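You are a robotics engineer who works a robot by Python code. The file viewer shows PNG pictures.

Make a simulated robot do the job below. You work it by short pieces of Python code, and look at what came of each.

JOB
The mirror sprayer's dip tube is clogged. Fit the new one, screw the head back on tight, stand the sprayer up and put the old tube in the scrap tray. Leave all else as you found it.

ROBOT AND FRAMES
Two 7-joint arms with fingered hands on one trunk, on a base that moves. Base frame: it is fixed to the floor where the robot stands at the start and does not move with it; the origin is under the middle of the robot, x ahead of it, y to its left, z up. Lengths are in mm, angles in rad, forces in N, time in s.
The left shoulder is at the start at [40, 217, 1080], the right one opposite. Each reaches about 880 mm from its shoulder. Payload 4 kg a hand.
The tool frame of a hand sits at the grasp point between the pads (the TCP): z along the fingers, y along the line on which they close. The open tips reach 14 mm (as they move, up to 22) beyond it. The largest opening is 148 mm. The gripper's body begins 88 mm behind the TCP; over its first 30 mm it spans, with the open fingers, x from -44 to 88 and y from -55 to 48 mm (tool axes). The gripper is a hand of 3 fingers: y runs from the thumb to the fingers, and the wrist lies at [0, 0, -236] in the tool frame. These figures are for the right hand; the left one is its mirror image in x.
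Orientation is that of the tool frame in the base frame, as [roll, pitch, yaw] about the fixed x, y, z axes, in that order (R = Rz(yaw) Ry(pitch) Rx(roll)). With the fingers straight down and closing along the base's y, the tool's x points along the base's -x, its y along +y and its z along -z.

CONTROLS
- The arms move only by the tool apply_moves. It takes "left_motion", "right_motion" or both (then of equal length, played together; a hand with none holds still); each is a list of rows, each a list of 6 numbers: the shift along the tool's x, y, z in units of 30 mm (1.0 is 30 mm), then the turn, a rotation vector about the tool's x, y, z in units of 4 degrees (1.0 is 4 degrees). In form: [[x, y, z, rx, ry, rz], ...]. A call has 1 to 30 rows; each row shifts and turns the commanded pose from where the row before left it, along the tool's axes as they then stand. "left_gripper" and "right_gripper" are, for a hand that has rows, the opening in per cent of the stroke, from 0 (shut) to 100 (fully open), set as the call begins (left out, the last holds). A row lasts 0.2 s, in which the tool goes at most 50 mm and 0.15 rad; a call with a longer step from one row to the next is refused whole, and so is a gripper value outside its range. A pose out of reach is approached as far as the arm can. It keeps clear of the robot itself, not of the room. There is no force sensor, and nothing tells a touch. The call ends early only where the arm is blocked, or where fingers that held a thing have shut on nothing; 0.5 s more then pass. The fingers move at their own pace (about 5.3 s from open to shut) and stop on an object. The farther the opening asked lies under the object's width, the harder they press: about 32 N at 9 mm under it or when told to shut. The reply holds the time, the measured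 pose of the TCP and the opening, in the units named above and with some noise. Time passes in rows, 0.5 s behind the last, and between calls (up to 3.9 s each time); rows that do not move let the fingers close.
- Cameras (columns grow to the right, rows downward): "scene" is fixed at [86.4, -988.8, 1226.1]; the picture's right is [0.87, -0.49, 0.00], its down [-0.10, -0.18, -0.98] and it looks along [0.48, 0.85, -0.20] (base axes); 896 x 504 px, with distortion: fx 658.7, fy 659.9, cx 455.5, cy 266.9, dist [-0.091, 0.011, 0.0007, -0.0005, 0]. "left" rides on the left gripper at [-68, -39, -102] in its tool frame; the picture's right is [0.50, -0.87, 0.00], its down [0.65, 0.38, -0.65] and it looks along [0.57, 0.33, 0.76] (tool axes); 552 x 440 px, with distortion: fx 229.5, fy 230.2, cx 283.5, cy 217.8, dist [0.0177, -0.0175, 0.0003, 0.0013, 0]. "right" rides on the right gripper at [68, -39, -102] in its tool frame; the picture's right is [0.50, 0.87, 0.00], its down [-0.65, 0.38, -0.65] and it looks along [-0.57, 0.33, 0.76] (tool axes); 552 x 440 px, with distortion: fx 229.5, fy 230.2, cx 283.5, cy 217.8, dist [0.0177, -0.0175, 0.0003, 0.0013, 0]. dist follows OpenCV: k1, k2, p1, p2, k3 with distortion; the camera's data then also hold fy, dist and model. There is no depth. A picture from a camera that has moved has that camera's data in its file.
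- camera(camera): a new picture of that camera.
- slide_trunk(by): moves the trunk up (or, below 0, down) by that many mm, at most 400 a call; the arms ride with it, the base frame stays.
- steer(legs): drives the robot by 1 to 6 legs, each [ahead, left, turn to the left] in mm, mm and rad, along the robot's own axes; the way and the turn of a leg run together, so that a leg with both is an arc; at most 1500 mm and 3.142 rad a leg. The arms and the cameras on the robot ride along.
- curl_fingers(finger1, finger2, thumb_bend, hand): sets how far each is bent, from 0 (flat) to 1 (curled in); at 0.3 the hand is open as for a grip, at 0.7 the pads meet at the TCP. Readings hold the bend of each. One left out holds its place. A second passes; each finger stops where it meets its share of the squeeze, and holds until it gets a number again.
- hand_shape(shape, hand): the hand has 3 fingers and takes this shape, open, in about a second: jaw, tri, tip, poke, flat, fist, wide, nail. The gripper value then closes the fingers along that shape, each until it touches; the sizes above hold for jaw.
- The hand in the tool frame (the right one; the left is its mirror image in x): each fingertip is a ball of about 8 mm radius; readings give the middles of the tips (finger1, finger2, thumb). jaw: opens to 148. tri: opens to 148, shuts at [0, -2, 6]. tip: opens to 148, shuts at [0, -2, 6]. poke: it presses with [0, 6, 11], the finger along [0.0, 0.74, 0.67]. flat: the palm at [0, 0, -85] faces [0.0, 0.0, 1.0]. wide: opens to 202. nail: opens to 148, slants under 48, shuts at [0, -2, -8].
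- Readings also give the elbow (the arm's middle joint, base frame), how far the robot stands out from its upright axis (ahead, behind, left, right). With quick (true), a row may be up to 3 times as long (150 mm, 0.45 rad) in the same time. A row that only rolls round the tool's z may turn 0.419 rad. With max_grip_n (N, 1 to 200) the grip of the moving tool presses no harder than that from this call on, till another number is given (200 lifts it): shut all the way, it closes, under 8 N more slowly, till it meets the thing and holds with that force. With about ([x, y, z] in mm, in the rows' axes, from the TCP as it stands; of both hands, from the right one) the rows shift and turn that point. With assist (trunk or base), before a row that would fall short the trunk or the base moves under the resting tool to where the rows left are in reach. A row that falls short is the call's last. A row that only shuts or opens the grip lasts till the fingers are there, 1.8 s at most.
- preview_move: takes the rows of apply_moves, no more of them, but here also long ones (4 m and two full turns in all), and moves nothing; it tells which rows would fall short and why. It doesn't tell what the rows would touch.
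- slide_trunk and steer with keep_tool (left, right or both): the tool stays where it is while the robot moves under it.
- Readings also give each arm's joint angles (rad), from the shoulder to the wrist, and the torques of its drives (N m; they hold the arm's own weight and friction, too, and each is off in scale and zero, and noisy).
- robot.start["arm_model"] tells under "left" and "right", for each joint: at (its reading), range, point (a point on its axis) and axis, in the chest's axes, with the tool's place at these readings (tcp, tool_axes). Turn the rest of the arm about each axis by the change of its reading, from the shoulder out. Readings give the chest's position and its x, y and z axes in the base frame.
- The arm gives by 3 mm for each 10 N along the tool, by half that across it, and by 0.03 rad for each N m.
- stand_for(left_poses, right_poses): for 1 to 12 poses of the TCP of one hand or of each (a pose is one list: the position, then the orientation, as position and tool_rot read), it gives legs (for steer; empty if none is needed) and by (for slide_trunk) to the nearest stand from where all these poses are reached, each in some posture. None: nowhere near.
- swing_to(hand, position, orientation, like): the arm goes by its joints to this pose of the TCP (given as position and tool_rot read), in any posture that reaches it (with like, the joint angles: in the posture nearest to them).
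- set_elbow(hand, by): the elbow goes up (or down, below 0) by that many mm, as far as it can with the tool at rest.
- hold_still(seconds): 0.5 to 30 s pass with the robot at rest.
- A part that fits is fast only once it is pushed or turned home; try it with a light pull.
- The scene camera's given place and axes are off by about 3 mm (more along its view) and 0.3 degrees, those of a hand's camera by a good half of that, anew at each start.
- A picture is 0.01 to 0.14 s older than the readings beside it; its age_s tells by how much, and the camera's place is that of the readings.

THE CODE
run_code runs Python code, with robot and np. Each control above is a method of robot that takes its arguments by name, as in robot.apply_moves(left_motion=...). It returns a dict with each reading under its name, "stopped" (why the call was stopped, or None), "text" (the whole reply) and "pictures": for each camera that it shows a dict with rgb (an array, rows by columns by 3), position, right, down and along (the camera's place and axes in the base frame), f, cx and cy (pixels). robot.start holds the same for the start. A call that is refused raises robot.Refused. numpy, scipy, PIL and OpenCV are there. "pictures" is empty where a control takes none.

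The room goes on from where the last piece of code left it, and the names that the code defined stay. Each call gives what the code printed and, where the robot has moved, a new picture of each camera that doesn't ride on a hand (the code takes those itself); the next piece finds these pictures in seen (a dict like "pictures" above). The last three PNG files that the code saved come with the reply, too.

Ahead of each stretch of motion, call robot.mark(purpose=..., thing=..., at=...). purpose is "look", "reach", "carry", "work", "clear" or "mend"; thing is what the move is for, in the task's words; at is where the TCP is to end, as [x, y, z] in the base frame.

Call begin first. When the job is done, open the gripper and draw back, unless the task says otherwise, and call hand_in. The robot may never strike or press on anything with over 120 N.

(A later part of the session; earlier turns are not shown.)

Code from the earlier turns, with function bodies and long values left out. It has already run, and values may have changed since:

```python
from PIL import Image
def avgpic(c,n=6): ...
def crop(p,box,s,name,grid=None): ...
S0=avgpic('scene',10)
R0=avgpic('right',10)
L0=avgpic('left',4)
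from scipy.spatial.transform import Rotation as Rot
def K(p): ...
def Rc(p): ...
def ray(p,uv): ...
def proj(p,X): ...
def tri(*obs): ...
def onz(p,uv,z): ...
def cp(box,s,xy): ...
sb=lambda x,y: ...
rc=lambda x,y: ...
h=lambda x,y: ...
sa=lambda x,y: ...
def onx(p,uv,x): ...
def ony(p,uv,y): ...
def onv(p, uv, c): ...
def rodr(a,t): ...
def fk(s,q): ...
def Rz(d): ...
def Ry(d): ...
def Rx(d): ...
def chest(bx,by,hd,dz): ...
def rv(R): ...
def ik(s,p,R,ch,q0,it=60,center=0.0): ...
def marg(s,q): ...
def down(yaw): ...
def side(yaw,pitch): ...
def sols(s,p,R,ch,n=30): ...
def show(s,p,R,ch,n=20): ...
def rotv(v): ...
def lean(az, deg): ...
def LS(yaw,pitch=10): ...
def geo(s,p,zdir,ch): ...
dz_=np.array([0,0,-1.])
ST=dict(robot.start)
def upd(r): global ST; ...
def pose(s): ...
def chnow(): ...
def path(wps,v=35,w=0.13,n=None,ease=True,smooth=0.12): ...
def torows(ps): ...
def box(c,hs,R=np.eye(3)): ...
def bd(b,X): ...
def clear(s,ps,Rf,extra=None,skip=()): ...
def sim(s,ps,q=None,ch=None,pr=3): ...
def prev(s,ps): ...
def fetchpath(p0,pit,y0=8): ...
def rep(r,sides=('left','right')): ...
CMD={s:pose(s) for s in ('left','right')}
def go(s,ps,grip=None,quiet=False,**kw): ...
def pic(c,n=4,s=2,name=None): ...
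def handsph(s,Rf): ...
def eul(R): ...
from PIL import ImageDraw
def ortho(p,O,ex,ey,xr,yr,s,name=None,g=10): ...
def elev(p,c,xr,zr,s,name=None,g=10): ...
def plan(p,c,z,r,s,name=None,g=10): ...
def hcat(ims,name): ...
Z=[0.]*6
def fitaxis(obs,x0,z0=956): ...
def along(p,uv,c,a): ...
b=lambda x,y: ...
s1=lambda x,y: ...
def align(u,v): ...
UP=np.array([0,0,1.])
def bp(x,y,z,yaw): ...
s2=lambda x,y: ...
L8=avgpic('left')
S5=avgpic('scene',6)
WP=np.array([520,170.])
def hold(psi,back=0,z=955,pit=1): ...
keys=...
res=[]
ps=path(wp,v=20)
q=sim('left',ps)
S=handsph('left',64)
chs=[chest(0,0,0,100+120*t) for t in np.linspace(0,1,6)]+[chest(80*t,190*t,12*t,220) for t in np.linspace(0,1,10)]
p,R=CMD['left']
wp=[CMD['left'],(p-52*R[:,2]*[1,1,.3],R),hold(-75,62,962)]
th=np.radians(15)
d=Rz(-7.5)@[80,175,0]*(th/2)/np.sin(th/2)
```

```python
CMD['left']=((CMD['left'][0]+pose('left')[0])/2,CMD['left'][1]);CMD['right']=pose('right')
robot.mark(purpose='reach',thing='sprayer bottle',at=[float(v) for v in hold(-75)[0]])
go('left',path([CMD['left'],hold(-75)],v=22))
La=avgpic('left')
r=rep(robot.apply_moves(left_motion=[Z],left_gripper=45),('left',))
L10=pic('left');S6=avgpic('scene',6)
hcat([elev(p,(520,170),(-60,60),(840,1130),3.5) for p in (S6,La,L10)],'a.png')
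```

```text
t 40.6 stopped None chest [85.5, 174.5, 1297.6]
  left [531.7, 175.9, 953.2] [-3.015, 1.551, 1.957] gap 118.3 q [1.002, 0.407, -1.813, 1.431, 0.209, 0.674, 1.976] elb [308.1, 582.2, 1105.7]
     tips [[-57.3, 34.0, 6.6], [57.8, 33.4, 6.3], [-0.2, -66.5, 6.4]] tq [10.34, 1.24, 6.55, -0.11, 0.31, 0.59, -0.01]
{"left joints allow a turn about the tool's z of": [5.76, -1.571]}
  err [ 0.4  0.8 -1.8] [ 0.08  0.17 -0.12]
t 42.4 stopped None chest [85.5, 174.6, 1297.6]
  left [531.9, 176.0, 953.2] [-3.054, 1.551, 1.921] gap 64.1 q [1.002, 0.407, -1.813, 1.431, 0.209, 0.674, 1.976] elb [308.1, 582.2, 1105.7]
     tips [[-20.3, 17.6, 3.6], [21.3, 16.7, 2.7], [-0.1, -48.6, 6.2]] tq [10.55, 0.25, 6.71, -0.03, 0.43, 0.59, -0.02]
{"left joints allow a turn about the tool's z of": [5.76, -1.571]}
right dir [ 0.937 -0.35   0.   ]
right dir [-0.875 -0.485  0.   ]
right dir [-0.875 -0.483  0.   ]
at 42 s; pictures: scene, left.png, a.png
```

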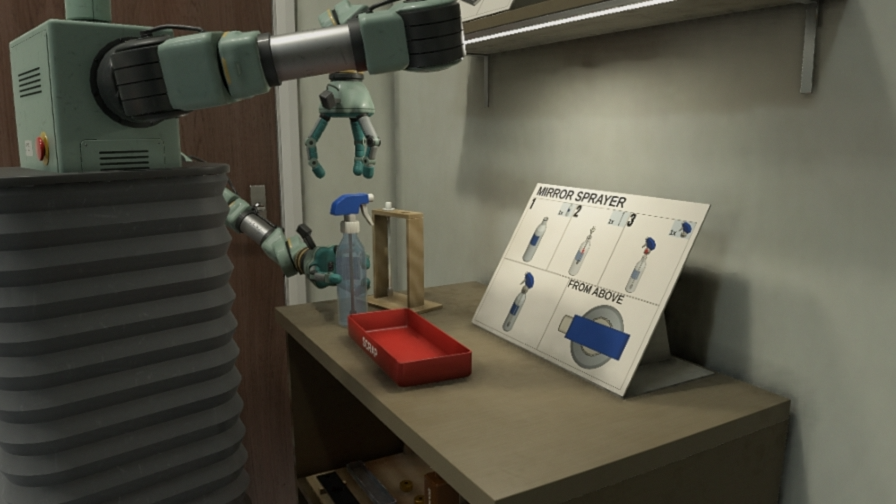

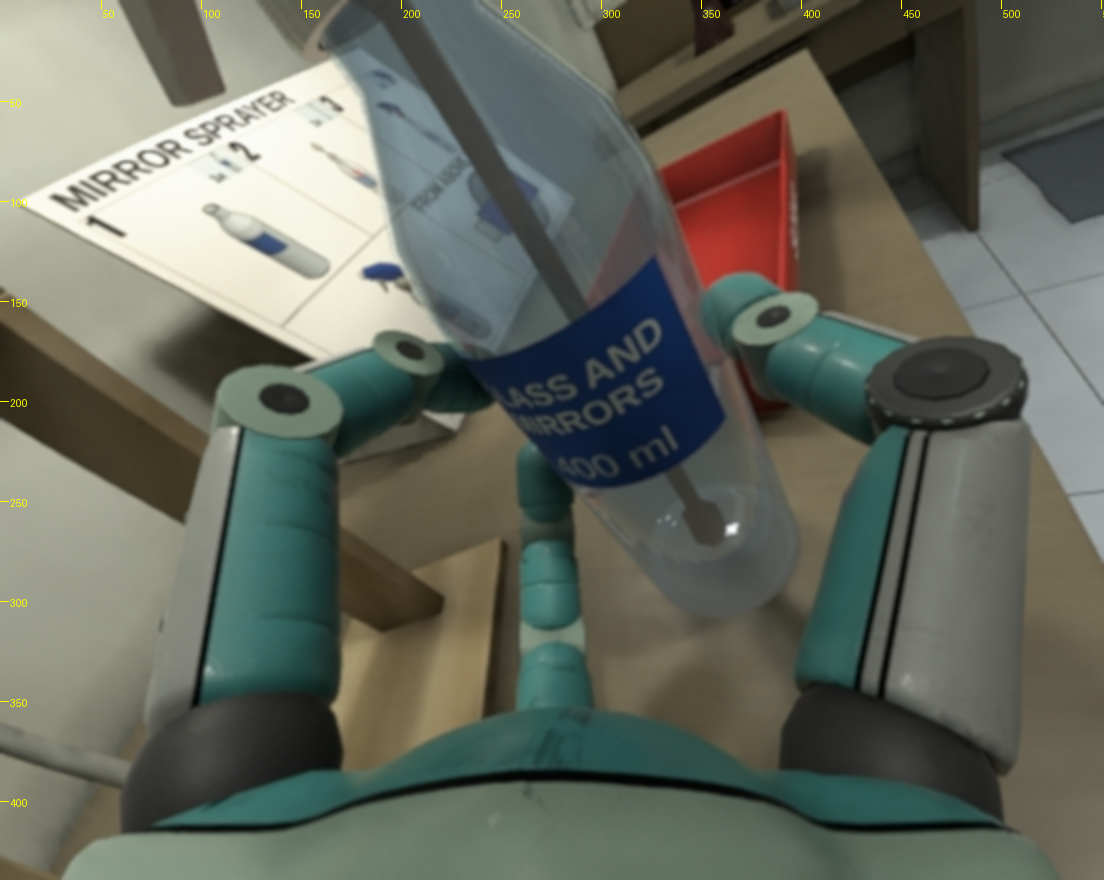

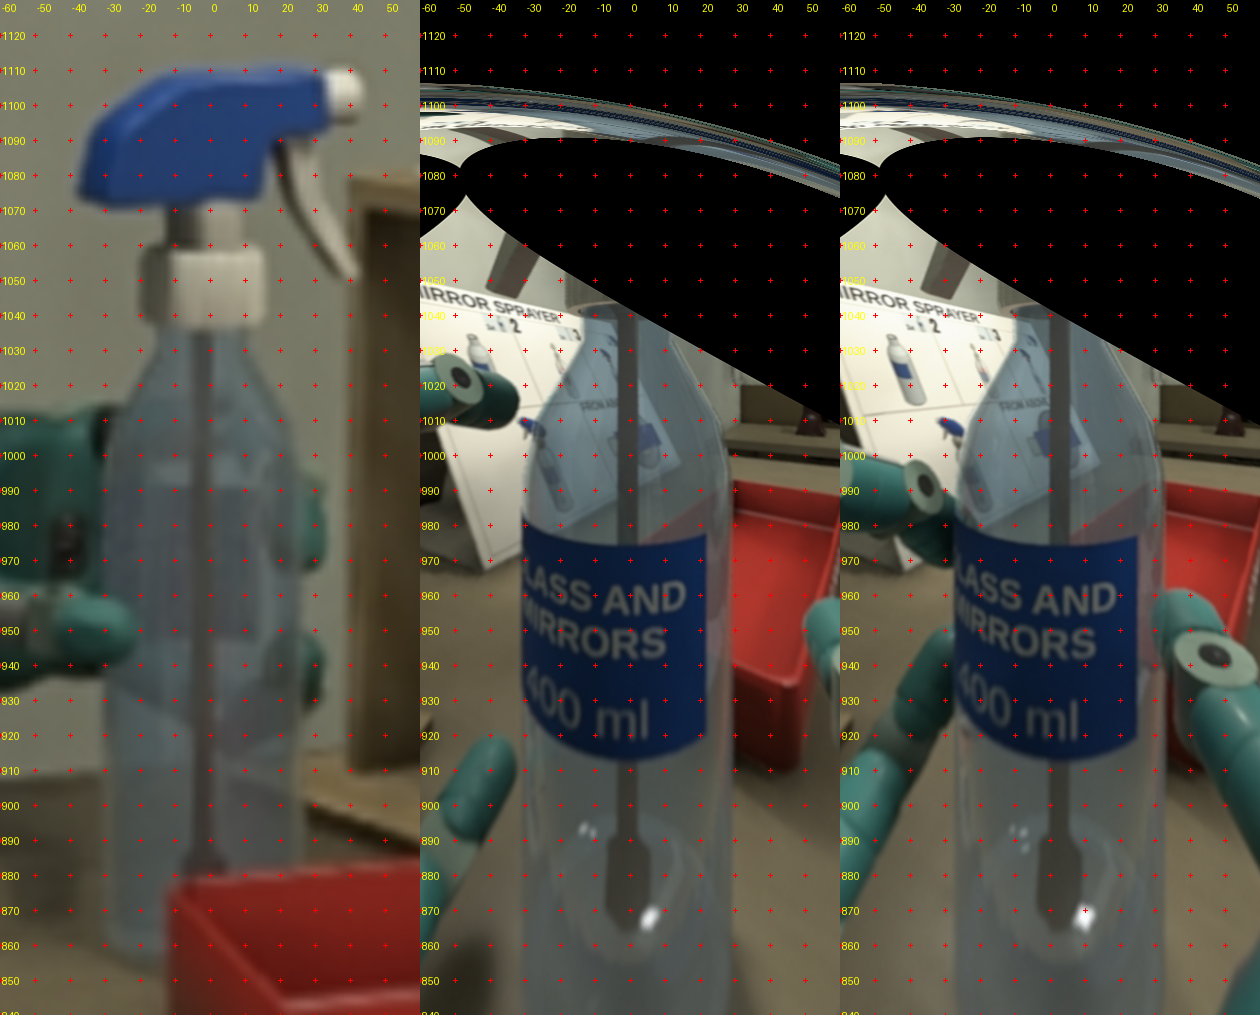

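```python
def toolcam(s):
    sg=1 if s=='right' else -1;p=dict(R0 if s=='right' else L0);P0=np.array(robot.start[s+'_position']);Rr=Rot.from_euler('xyz',robot.start[s+'_tool_rot']).as_matrix()
    p['position']=Rr.T@(p['position']-P0)
    for k in('right','down','along'):p[k]=Rr.T@p[k]
    return p
TC={s:toolcam(s) for s in('left','right')};print(TC['right']['position'],TC['left']['position'])
def recam(p,s,ps):
    p=dict(p);p['position']=ps[0]+ps[1]@TC[s]['position']
    for k in('right','down','along'):p[k]=ps[1]@TC[s][k]
    return p
for n,uv in [('knuckle',b(1298,192)),('knuckle edge',b(1400,185)),('distal',b(1032,155)),('distal edge',b(1084,132))]: print(n,onx(TC['left'],uv,-9))
print('tip',onx(TC['left'],b(960,155),0))
S7=S6;R3=avgpic('right',6)
c=(516.8,169.2)
hcat([plan(R3,c,1111,60,6),plan(R3,c,1062,60,6)],'a.png')
crop(R3,(240,130,370,270),8,'b.png',10)
```

```text
[  66.626  -38.021 -101.844] [ -67.418  -38.213 -100.988]
knuckle [ -9.    -57.595 -42.461]
knuckle edge [ -9.    -64.769 -46.442]
distal [ -9.    -34.394 -16.68 ]
distal edge [ -9.    -41.905 -16.802]
tip [  0.    -22.182   5.675]
at 42 s; pictures: a.png, b.png
```

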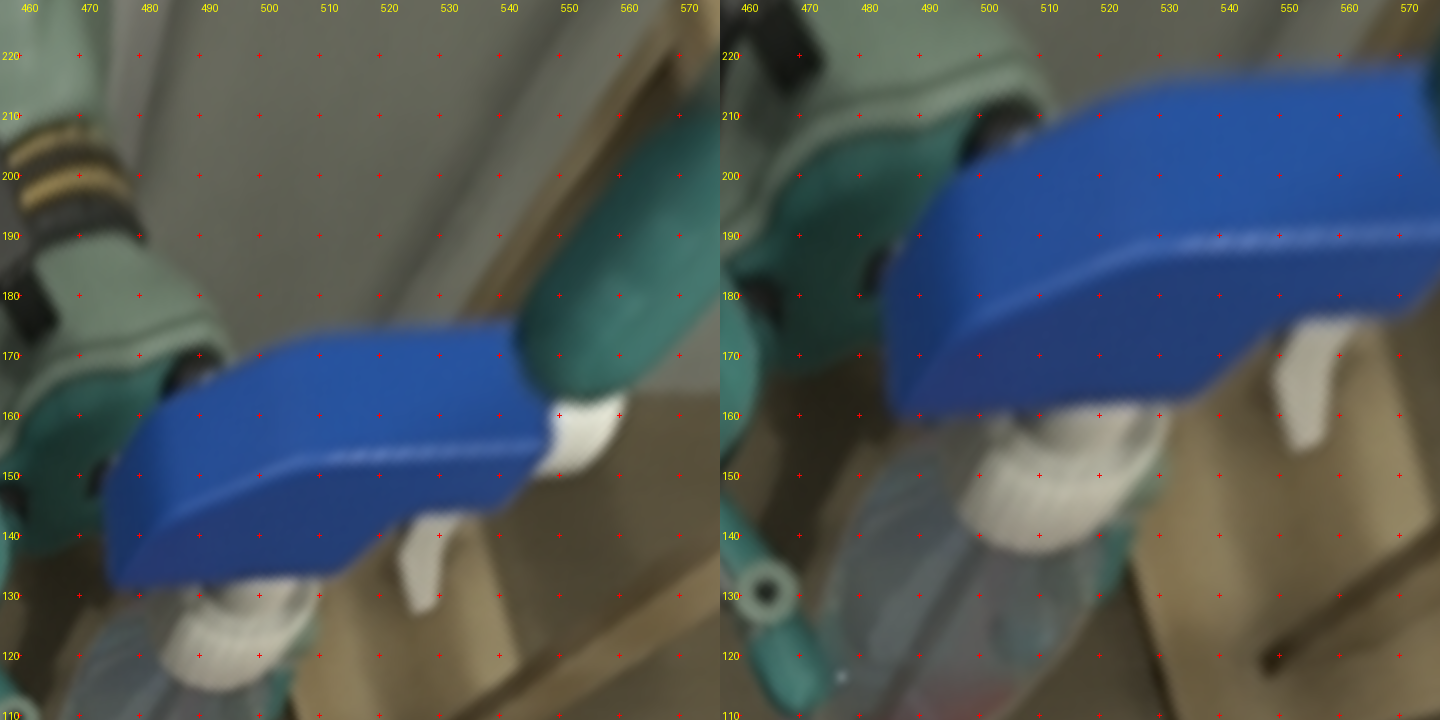

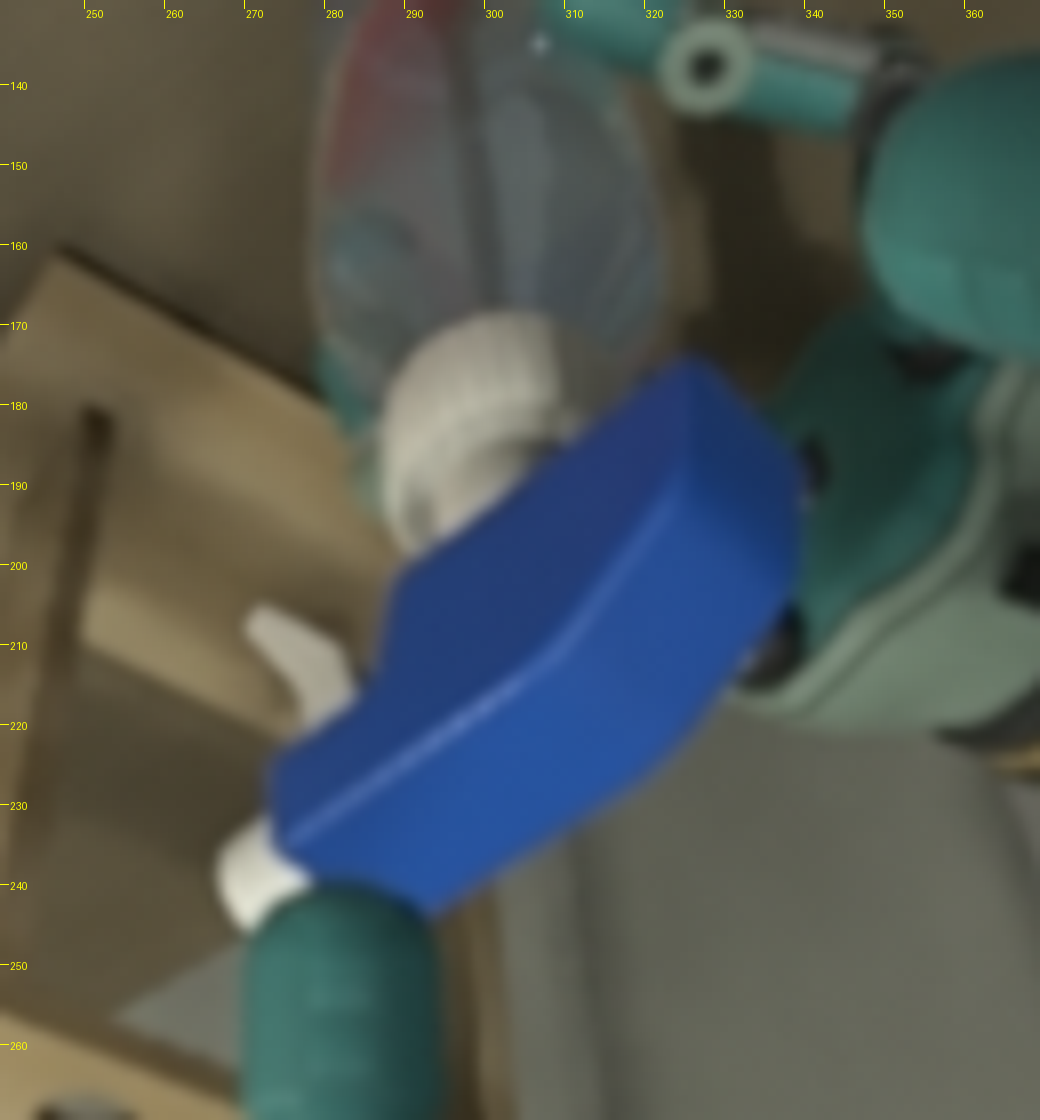

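```python
TC['right']['position']=np.array([67.7,-39,-102.]);TC['left']['position']=np.array([-67.7,-39,-102.])
robot.mark(purpose='reach',thing='sprayer head collar',at=[516,168.5,1055])
ps=path([CMD['right'],((512,160,1145),down(1)),((515.5,168.5,1118),down(-1.5))],v=22)
prev('right',ps)
go('right',ps,grip=65)
R4=pic('right');S7=avgpic('scene',6)
hcat([plan(R4,c,1110,60,6),elev(S7,c,(-90,90),(1020,1200),4)],'a.png')
```

```text
every row is in reach
right fingertips at the last pose, as now bent (base frame): [[473.0, 194.0, 1112.0], [557.0, 192.0, 1112.0], [513.0, 120.0, 1112.0]]
t 44.4 stopped None chest [84.9, 175.7, 1299.2]
  right [514.7, 169.6, 1117.0] [3.141, -0.004, 3.114] gap 95.4 q [1.63, 0.576, -1.452, 2.059, -2.155, 2.068, 2.653] elb [531.0, -110.8, 1324.2]
     tips [[48.3, 28.0, 5.9], [-49.2, 27.9, 5.9], [0.3, -56.6, 5.5]] tq [16.41, -0.43, 7.15, 0.85, 0.19, -0.14, -0.1]
{"right joints allow a turn about the tool's z of": [0.873, -5.76]}
  err [-0.8  1.1 -1. ] [ 0.04  0.23 -0.08]
right dir [ 0.937 -0.348  0.   ]
at 44 s; pictures: scene, right.png, a.png
```

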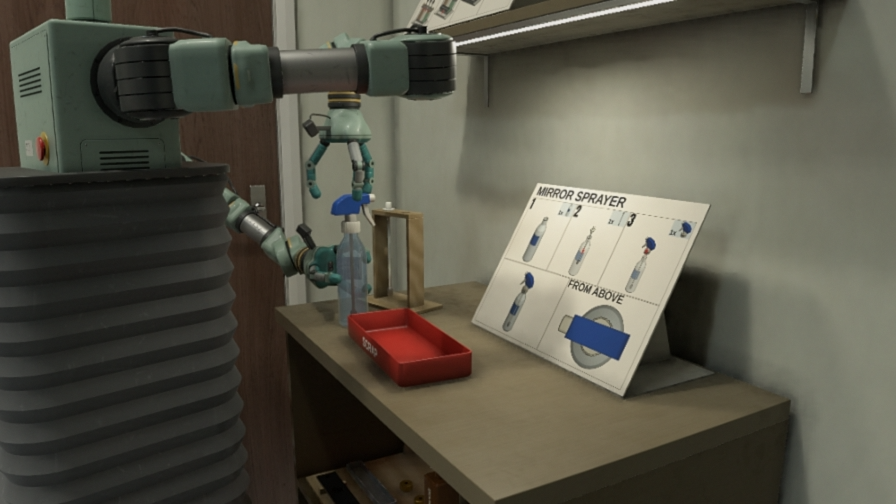

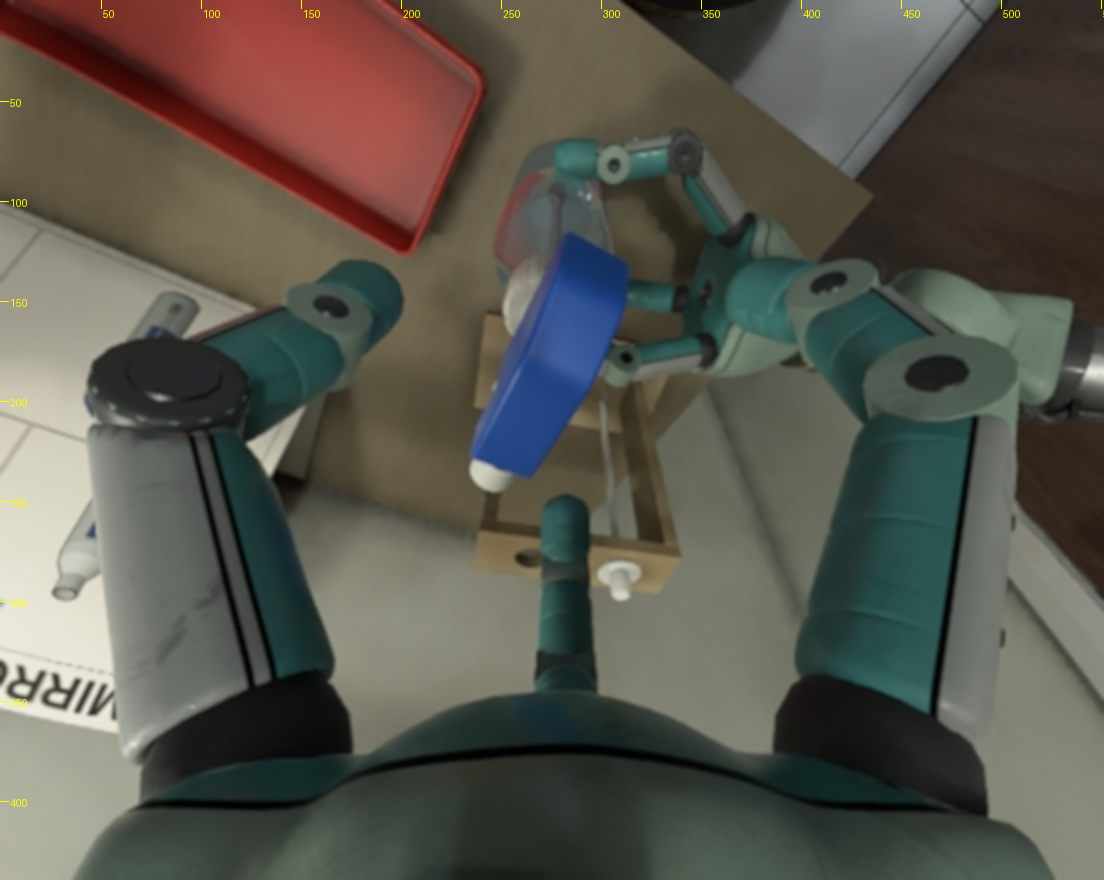

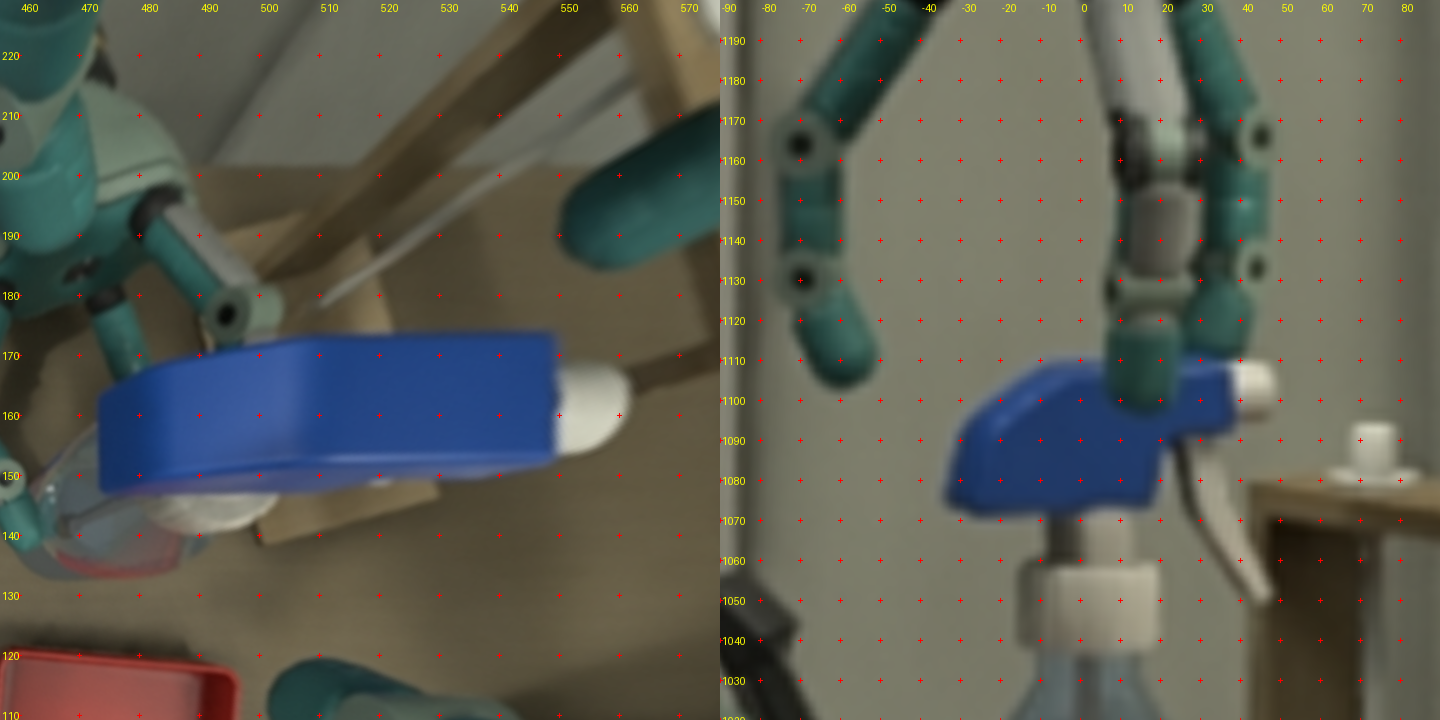

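```python
print(ST['left_fingertips'],ST['left_position'],ST['left_finger_gap'])
L11=avgpic('left');L11=recam(L11,'left',CMD['left']);L10c=recam(L10,'left',CMD['left'])
R4c=recam(R4,'right',CMD['right'])
hcat([elev(p,c,(-45,45),(850,1120),4) for p in (S7,L10c,L11,R3)],'a.png')
b2=lambda x,y:cp((240,130),8,(x,y))
print('front top near',*tri((R3,b2(279,851)),(R4c,h(473,455))))
print('rear bot near',*tri((R3,b2(689,350)),(R4c,h(568,232))))
print('new spigot top',*tri((S0,sb(304,189)),(R4c,h(621,592))),*tri((R0,rc(941,889)),(R4c,h(621,592))))
print('tray far back',onz(R4c,h(411,256),899.5),onz(R3,h(457,264),899.5),'table corner',onz(R4c,h(873,197),860))
crop(R4,(220,60,350,310),5,'b.png',10)
```

```text
[[-27.3, 18.8, 4.5], [27.3, 18.8, 5.3], [-0.3, -47.7, 5.9]] [531.6, 176.2, 953.6] 67.1
right dir [ 0.937 -0.348  0.   ]
right dir [-0.884 -0.468  0.   ]
right dir [-0.884 -0.468  0.   ]
right dir [ 0.864 -0.504  0.   ]
front top near [ 545.184  151.641 1116.594] [0.5, 0.5]
rear bot near [ 484.29   152.219 1074.555] [1.4, 1.4]
new spigot top [ 641.927  271.939 1079.112] [0.0, 0.0] [ 642.597  273.19  1077.565] [0.9, 0.9]
tray far back [597.914  90.52  899.5  ] [595.919  90.731 899.5  ] table corner [418.656 363.117 860.   ]
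at 44 s; pictures: a.png, b.png
```

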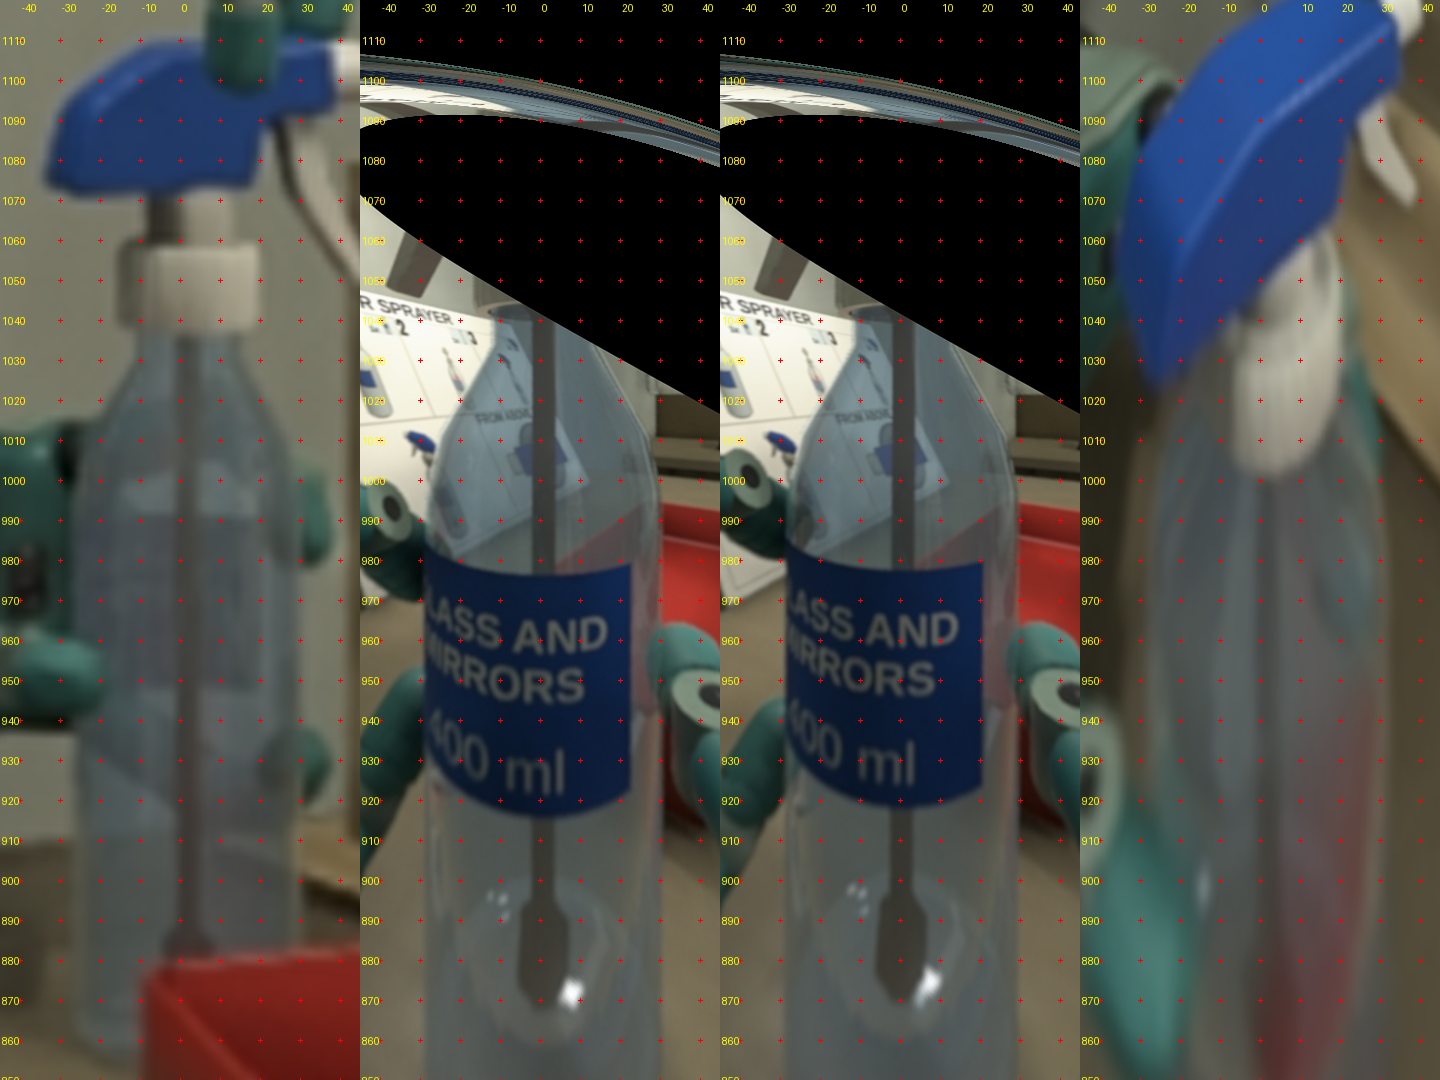

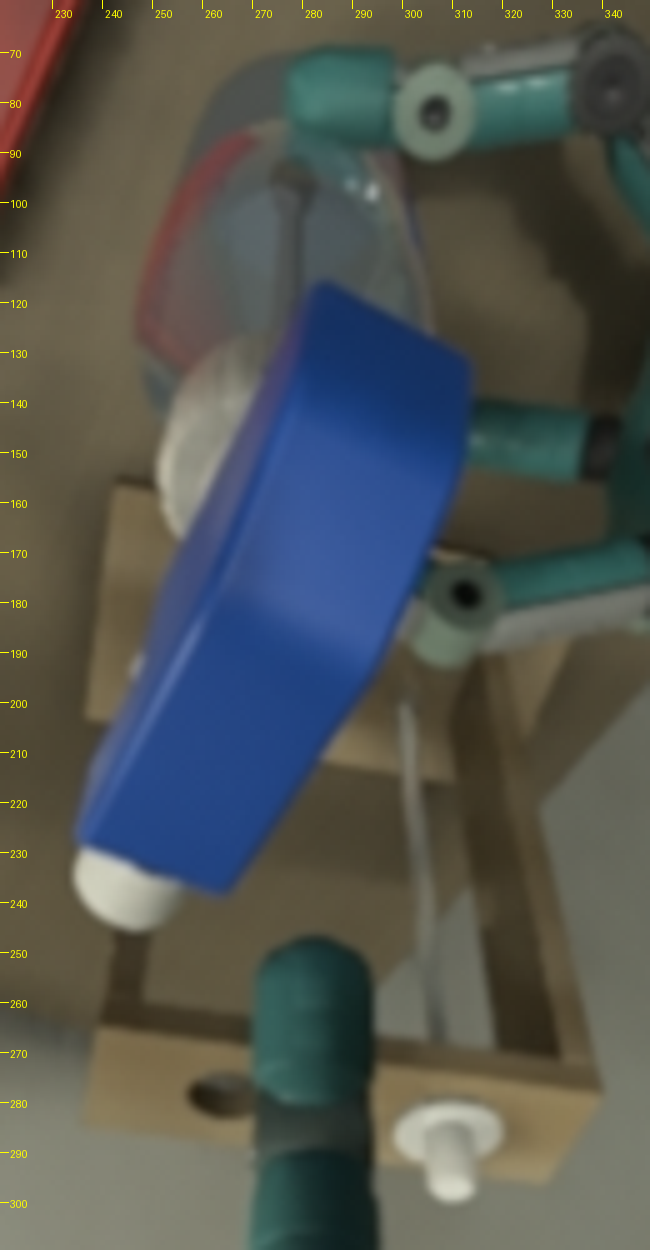

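```python
def overlay(p,box,s,curves,name=None):
    im=Image.fromarray(p['rgb']).crop(box);im=im.resize((int(im.width*s),int(im.height*s)),Image.BICUBIC);d=ImageDraw.Draw(im)
    for C in curves:
        uv=(proj(p,C)+.5-box[:2])*s
        for u in uv:d.ellipse([u[0]-1,u[1]-1,u[0]+1,u[1]+1],fill=(255,255,0))
    if name:im.save(name)
    return im
def circ(c,r,n=36,R=np.eye(3)):
    t=np.linspace(0,2*np.pi,n,endpoint=False);return np.array(c,float)+r*np.c_[np.cos(t),np.sin(t),0*t]@R.T
def ball(p,X,r): d=X-p['position'];return circ(X,r,16,align(UP,d/np.linalg.norm(d)))
tips=CMD['left'][0]+np.array(ST['left_fingertips'])@CMD['left'][1].T;print(tips)
cc=(515.8,162.5)
cs=[circ((*cc,1061),17.2),circ((*cc,997),28.5),circ((*cc,863),28)]
hcat([overlay(R4c,(230,60,340,210),7,cs+[ball(R4c,t,8) for t in tips]),overlay(R3,(260,100,360,250),7,cs+[ball(R3,t,8) for t in tips])],'a.png')
```

```text
[[550.714 175.149 982.252]
 [550.674 175.297 927.647]
 [486.72  157.04  955.232]]
at 44 s; pictures: a.png
```

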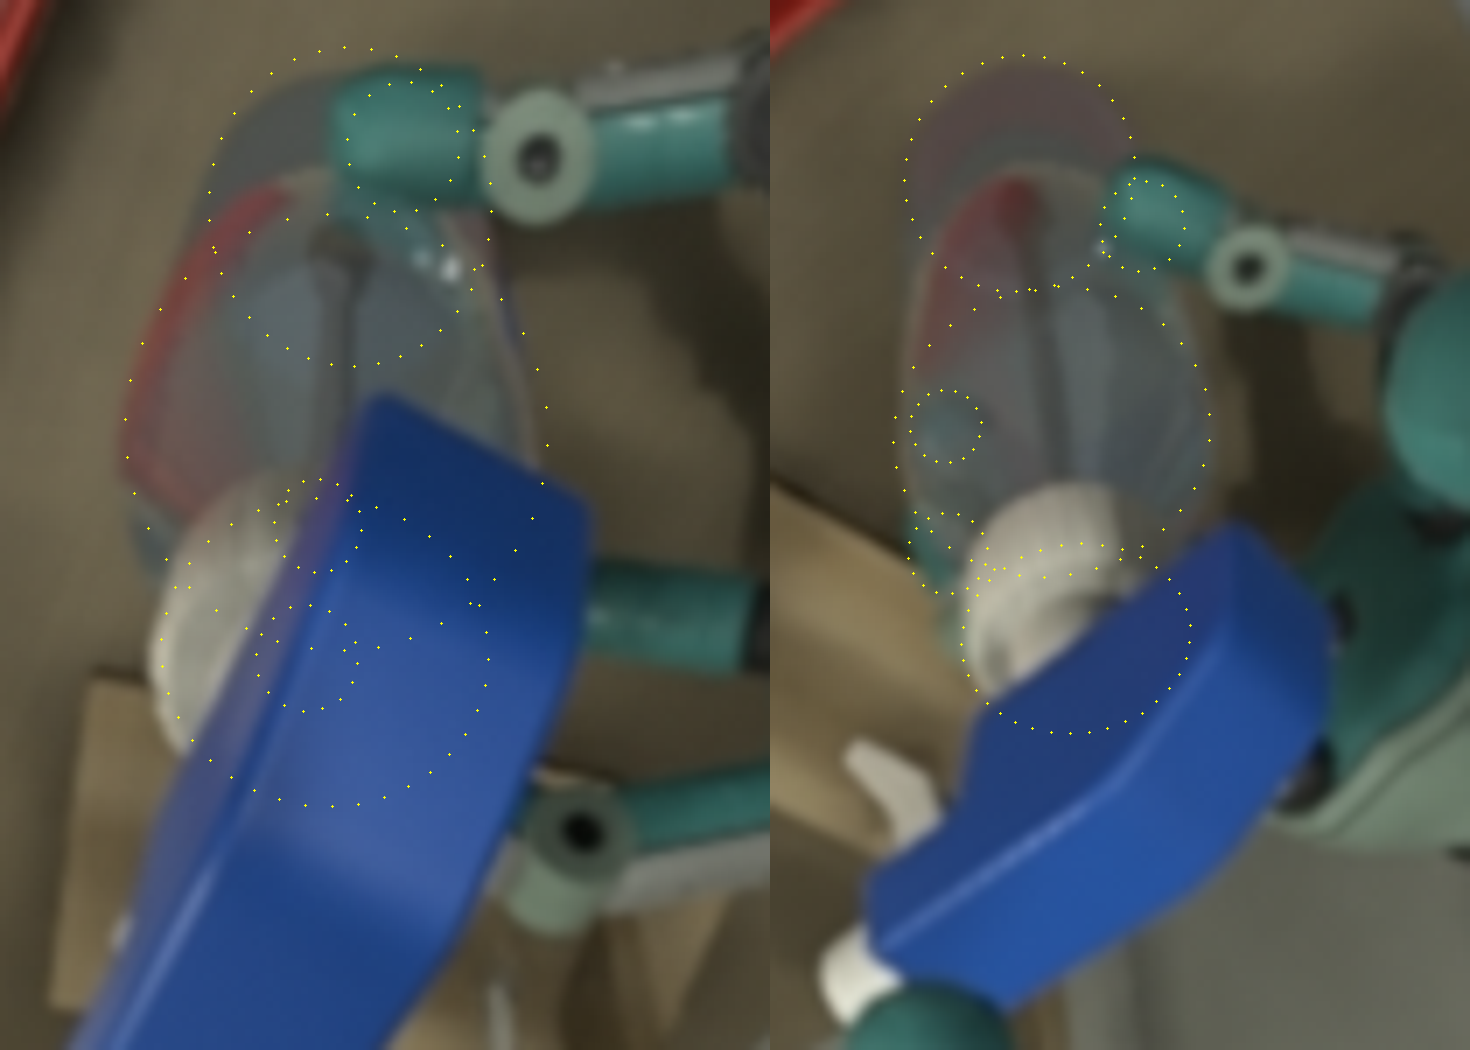

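```python
ps=path([CMD['right'],((516.5,162.3,1108),down(-4)),((516.7,162,1055),down(-4.3))],v=16)
go('right',ps)
print(ST['left_fingertips'],ST['left_finger_gap'])
R5=recam(pic('right'),'right',CMD['right']);S8=avgpic('scene',6);L12=recam(avgpic('left'),'left',CMD['left'])
hcat([elev(S8,c,(-80,80),(900,1150),4),elev(L11,c,(-45,45),(850,1100),4),elev(L12,c,(-45,45),(850,1100),4)],'a.png')
```

```text
t 47.2 stopped None chest [84.9, 175.6, 1299.2]
  right [515.5, 164.5, 1055.0] [-3.141, 0.002, 3.068] gap 95.4 q [1.503, 0.595, -1.501, 2.084, -2.267, 1.993, 2.737] elb [531.8, -113.4, 1279.3]
     tips [[48.3, 28.0, 5.9], [-49.2, 27.9, 5.9], [0.3, -56.6, 5.5]] tq [15.36, -0.54, 6.99, 1.29, 0.04, -0.24, -0.04]
{"right joints allow a turn about the tool's z of": [0.698, -5.934]}
  err [-1.2  2.5  0. ] [-0.04 -0.11  0.08]
[[-27.6, 20.2, 5.2], [27.3, 18.8, 5.3], [-0.3, -47.7, 5.9]] 67.1
right dir [ 0.937 -0.348  0.   ]
right dir [-0.884 -0.468  0.   ]
right dir [-0.884 -0.468  0.   ]
at 47 s; pictures: scene, right.png, a.png
```

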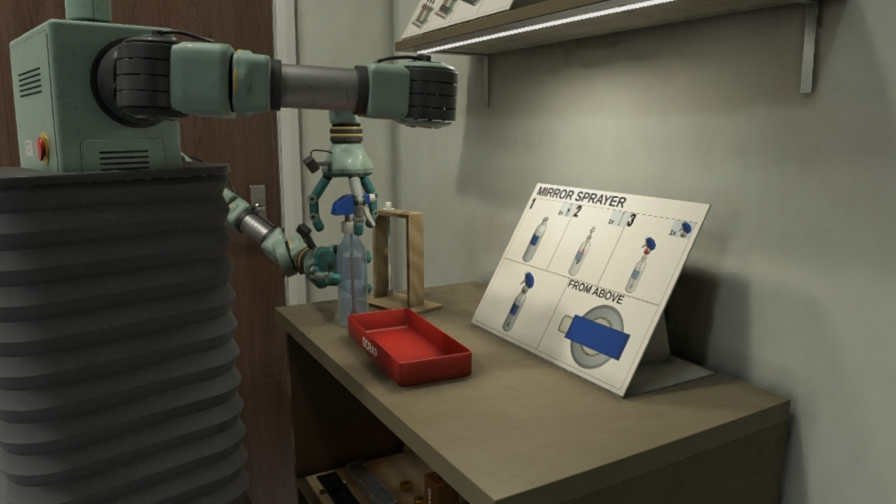

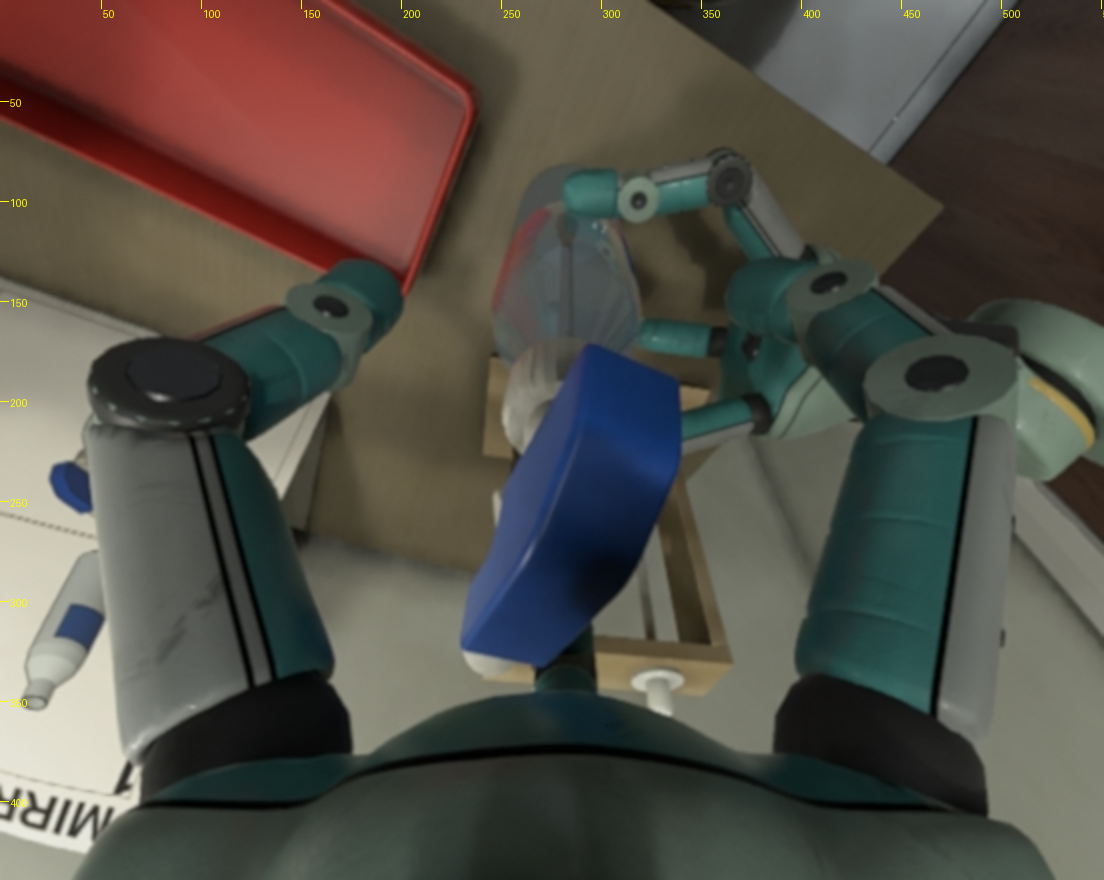

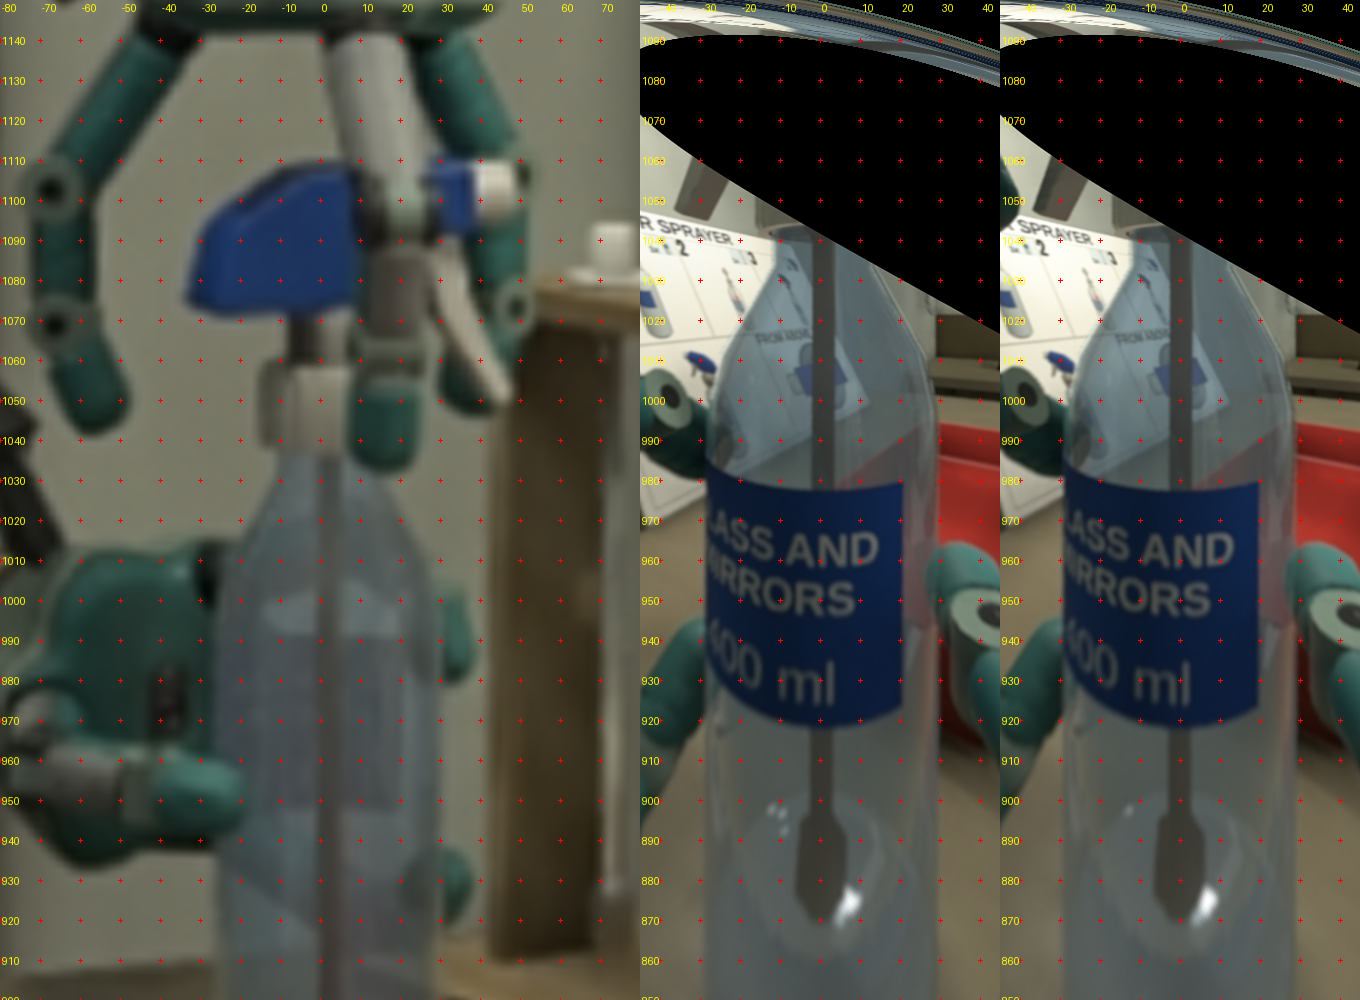

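```python
CMD['right']=(CMD['right'][0]+[-1,1.8,-.3],CMD['right'][1]);R5=recam(R5,'right',CMD['right'])
cc=CMD['right'][0][:2];print(cc)
def seg(a,b,n=10): return np.linspace(np.array(a,float),np.array(b,float),n)
def headcurves(c3,yaw,Rt=np.eye(3)):
    # c3: centre of the collar's lower rim
    pr=[(-33,35),(-28,56),(-5,69.5),(36,69.5),(36,54),(19,54),(14,35),(-33,35)];Rm=Rt@Rz(yaw);o=[]
    for y in(-11,11):
        o+=[seg((a[0],y,a[1]),(b_[0],y,b_[1])) for a,b_ in zip(pr[:-1],pr[1:])]
    o+=[circ((0,0,0),17.2),circ((0,0,21),17.2)]
    return [C@Rm.T+c3 for C in o]
hcat([overlay(R5,(215,70,355,350),4,headcurves(np.r_[cc,1041],0)+[circ((*cc,997),28.5),circ((*cc,863),27)]),overlay(S8,(315,180,390,330),7,headcurves(np.r_[cc,1041],0)+[circ((*cc,997),28.5),circ((*cc,863),27)])],'a.png')
```

```text
[515.7 163.8]
at 47 s; pictures: a.png
```

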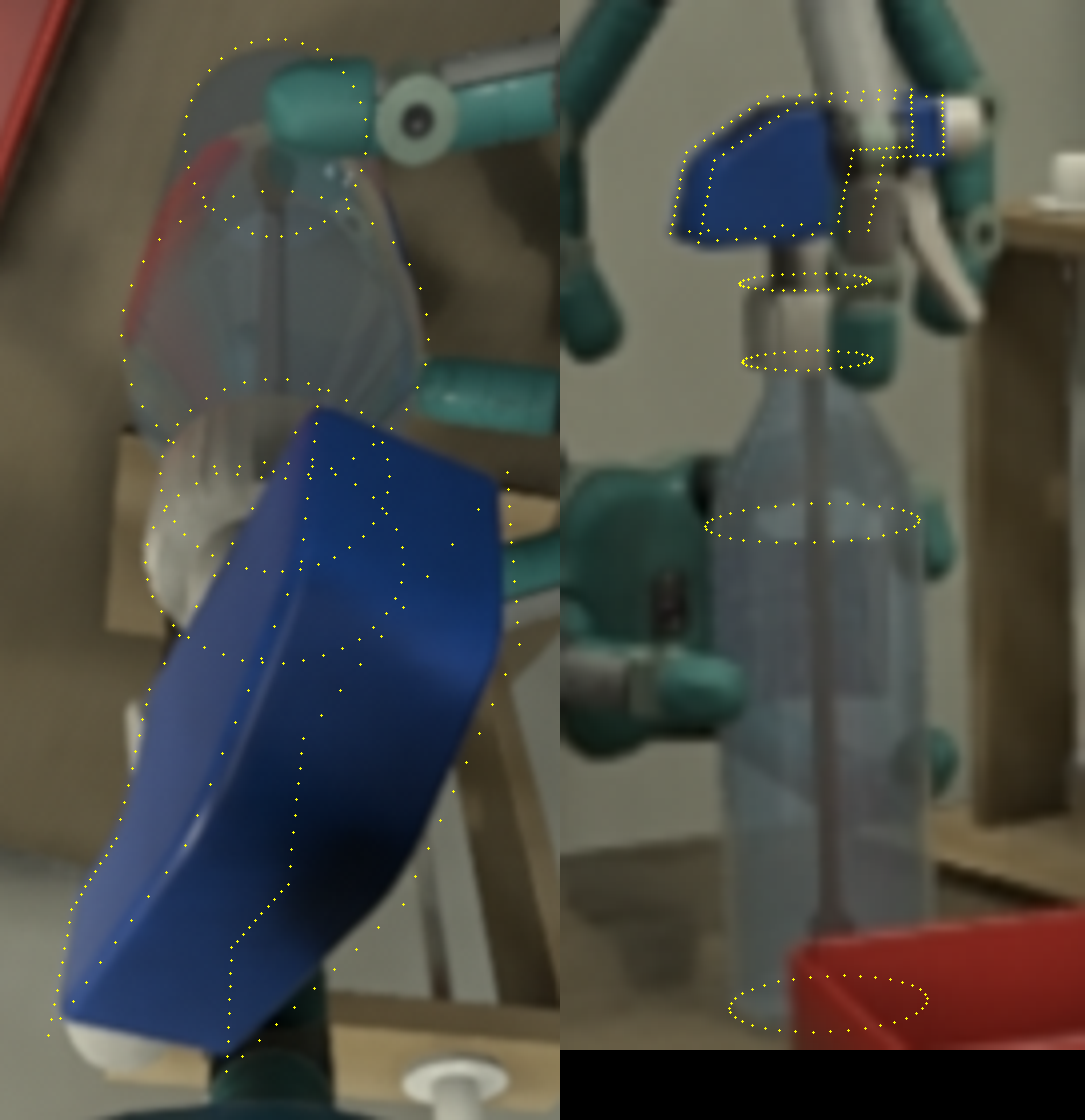

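```python
r=rep(robot.apply_moves(right_motion=[Z,Z],right_gripper=10))
R6=recam(pic('right'),'right',CMD['right']);S9=avgpic('scene',6);L13=recam(avgpic('left'),'left',CMD['left'])
hcat([elev(S9,c,(-80,80),(900,1150),4),elev(L13,c,(-45,45),(850,1100),4)],'a.png')
```

```text
t 49.4 stopped None chest [84.9, 175.6, 1299.2]
  left [531.9, 175.3, 955.9] [-3.05, 1.554, 1.922] gap 67.2 q [1.002, 0.408, -1.812, 1.435, 0.209, 0.674, 1.976] elb [305.9, 582.3, 1108.7]
     tips [[-28.6, 18.8, 5.4], [27.3, 18.8, 5.3], [-0.3, -47.7, 5.9]] tq [10.36, -0.06, 6.8, 0.04, 0.48, 0.48, 0.01]
  right [515.8, 164.3, 1054.8] [-3.139, 0.002, 3.066] gap 26.8 q [1.503, 0.593, -1.503, 2.084, -2.269, 1.993, 2.737] elb [531.8, -113.4, 1279.3]
     tips [[17.5, 9.9, 5.2], [-22.2, 13.0, 6.1], [-0.2, -19.0, 5.6]] tq [16.3, -1.07, 7.37, 1.53, 0.31, -0.21, -0.1]
{"right joints allow a turn about the tool's z of": [0.698, -5.934]}
right dir [ 0.937 -0.348  0.   ]
right dir [-0.884 -0.468  0.   ]
at 49 s; pictures: scene, right.png, a.png
```

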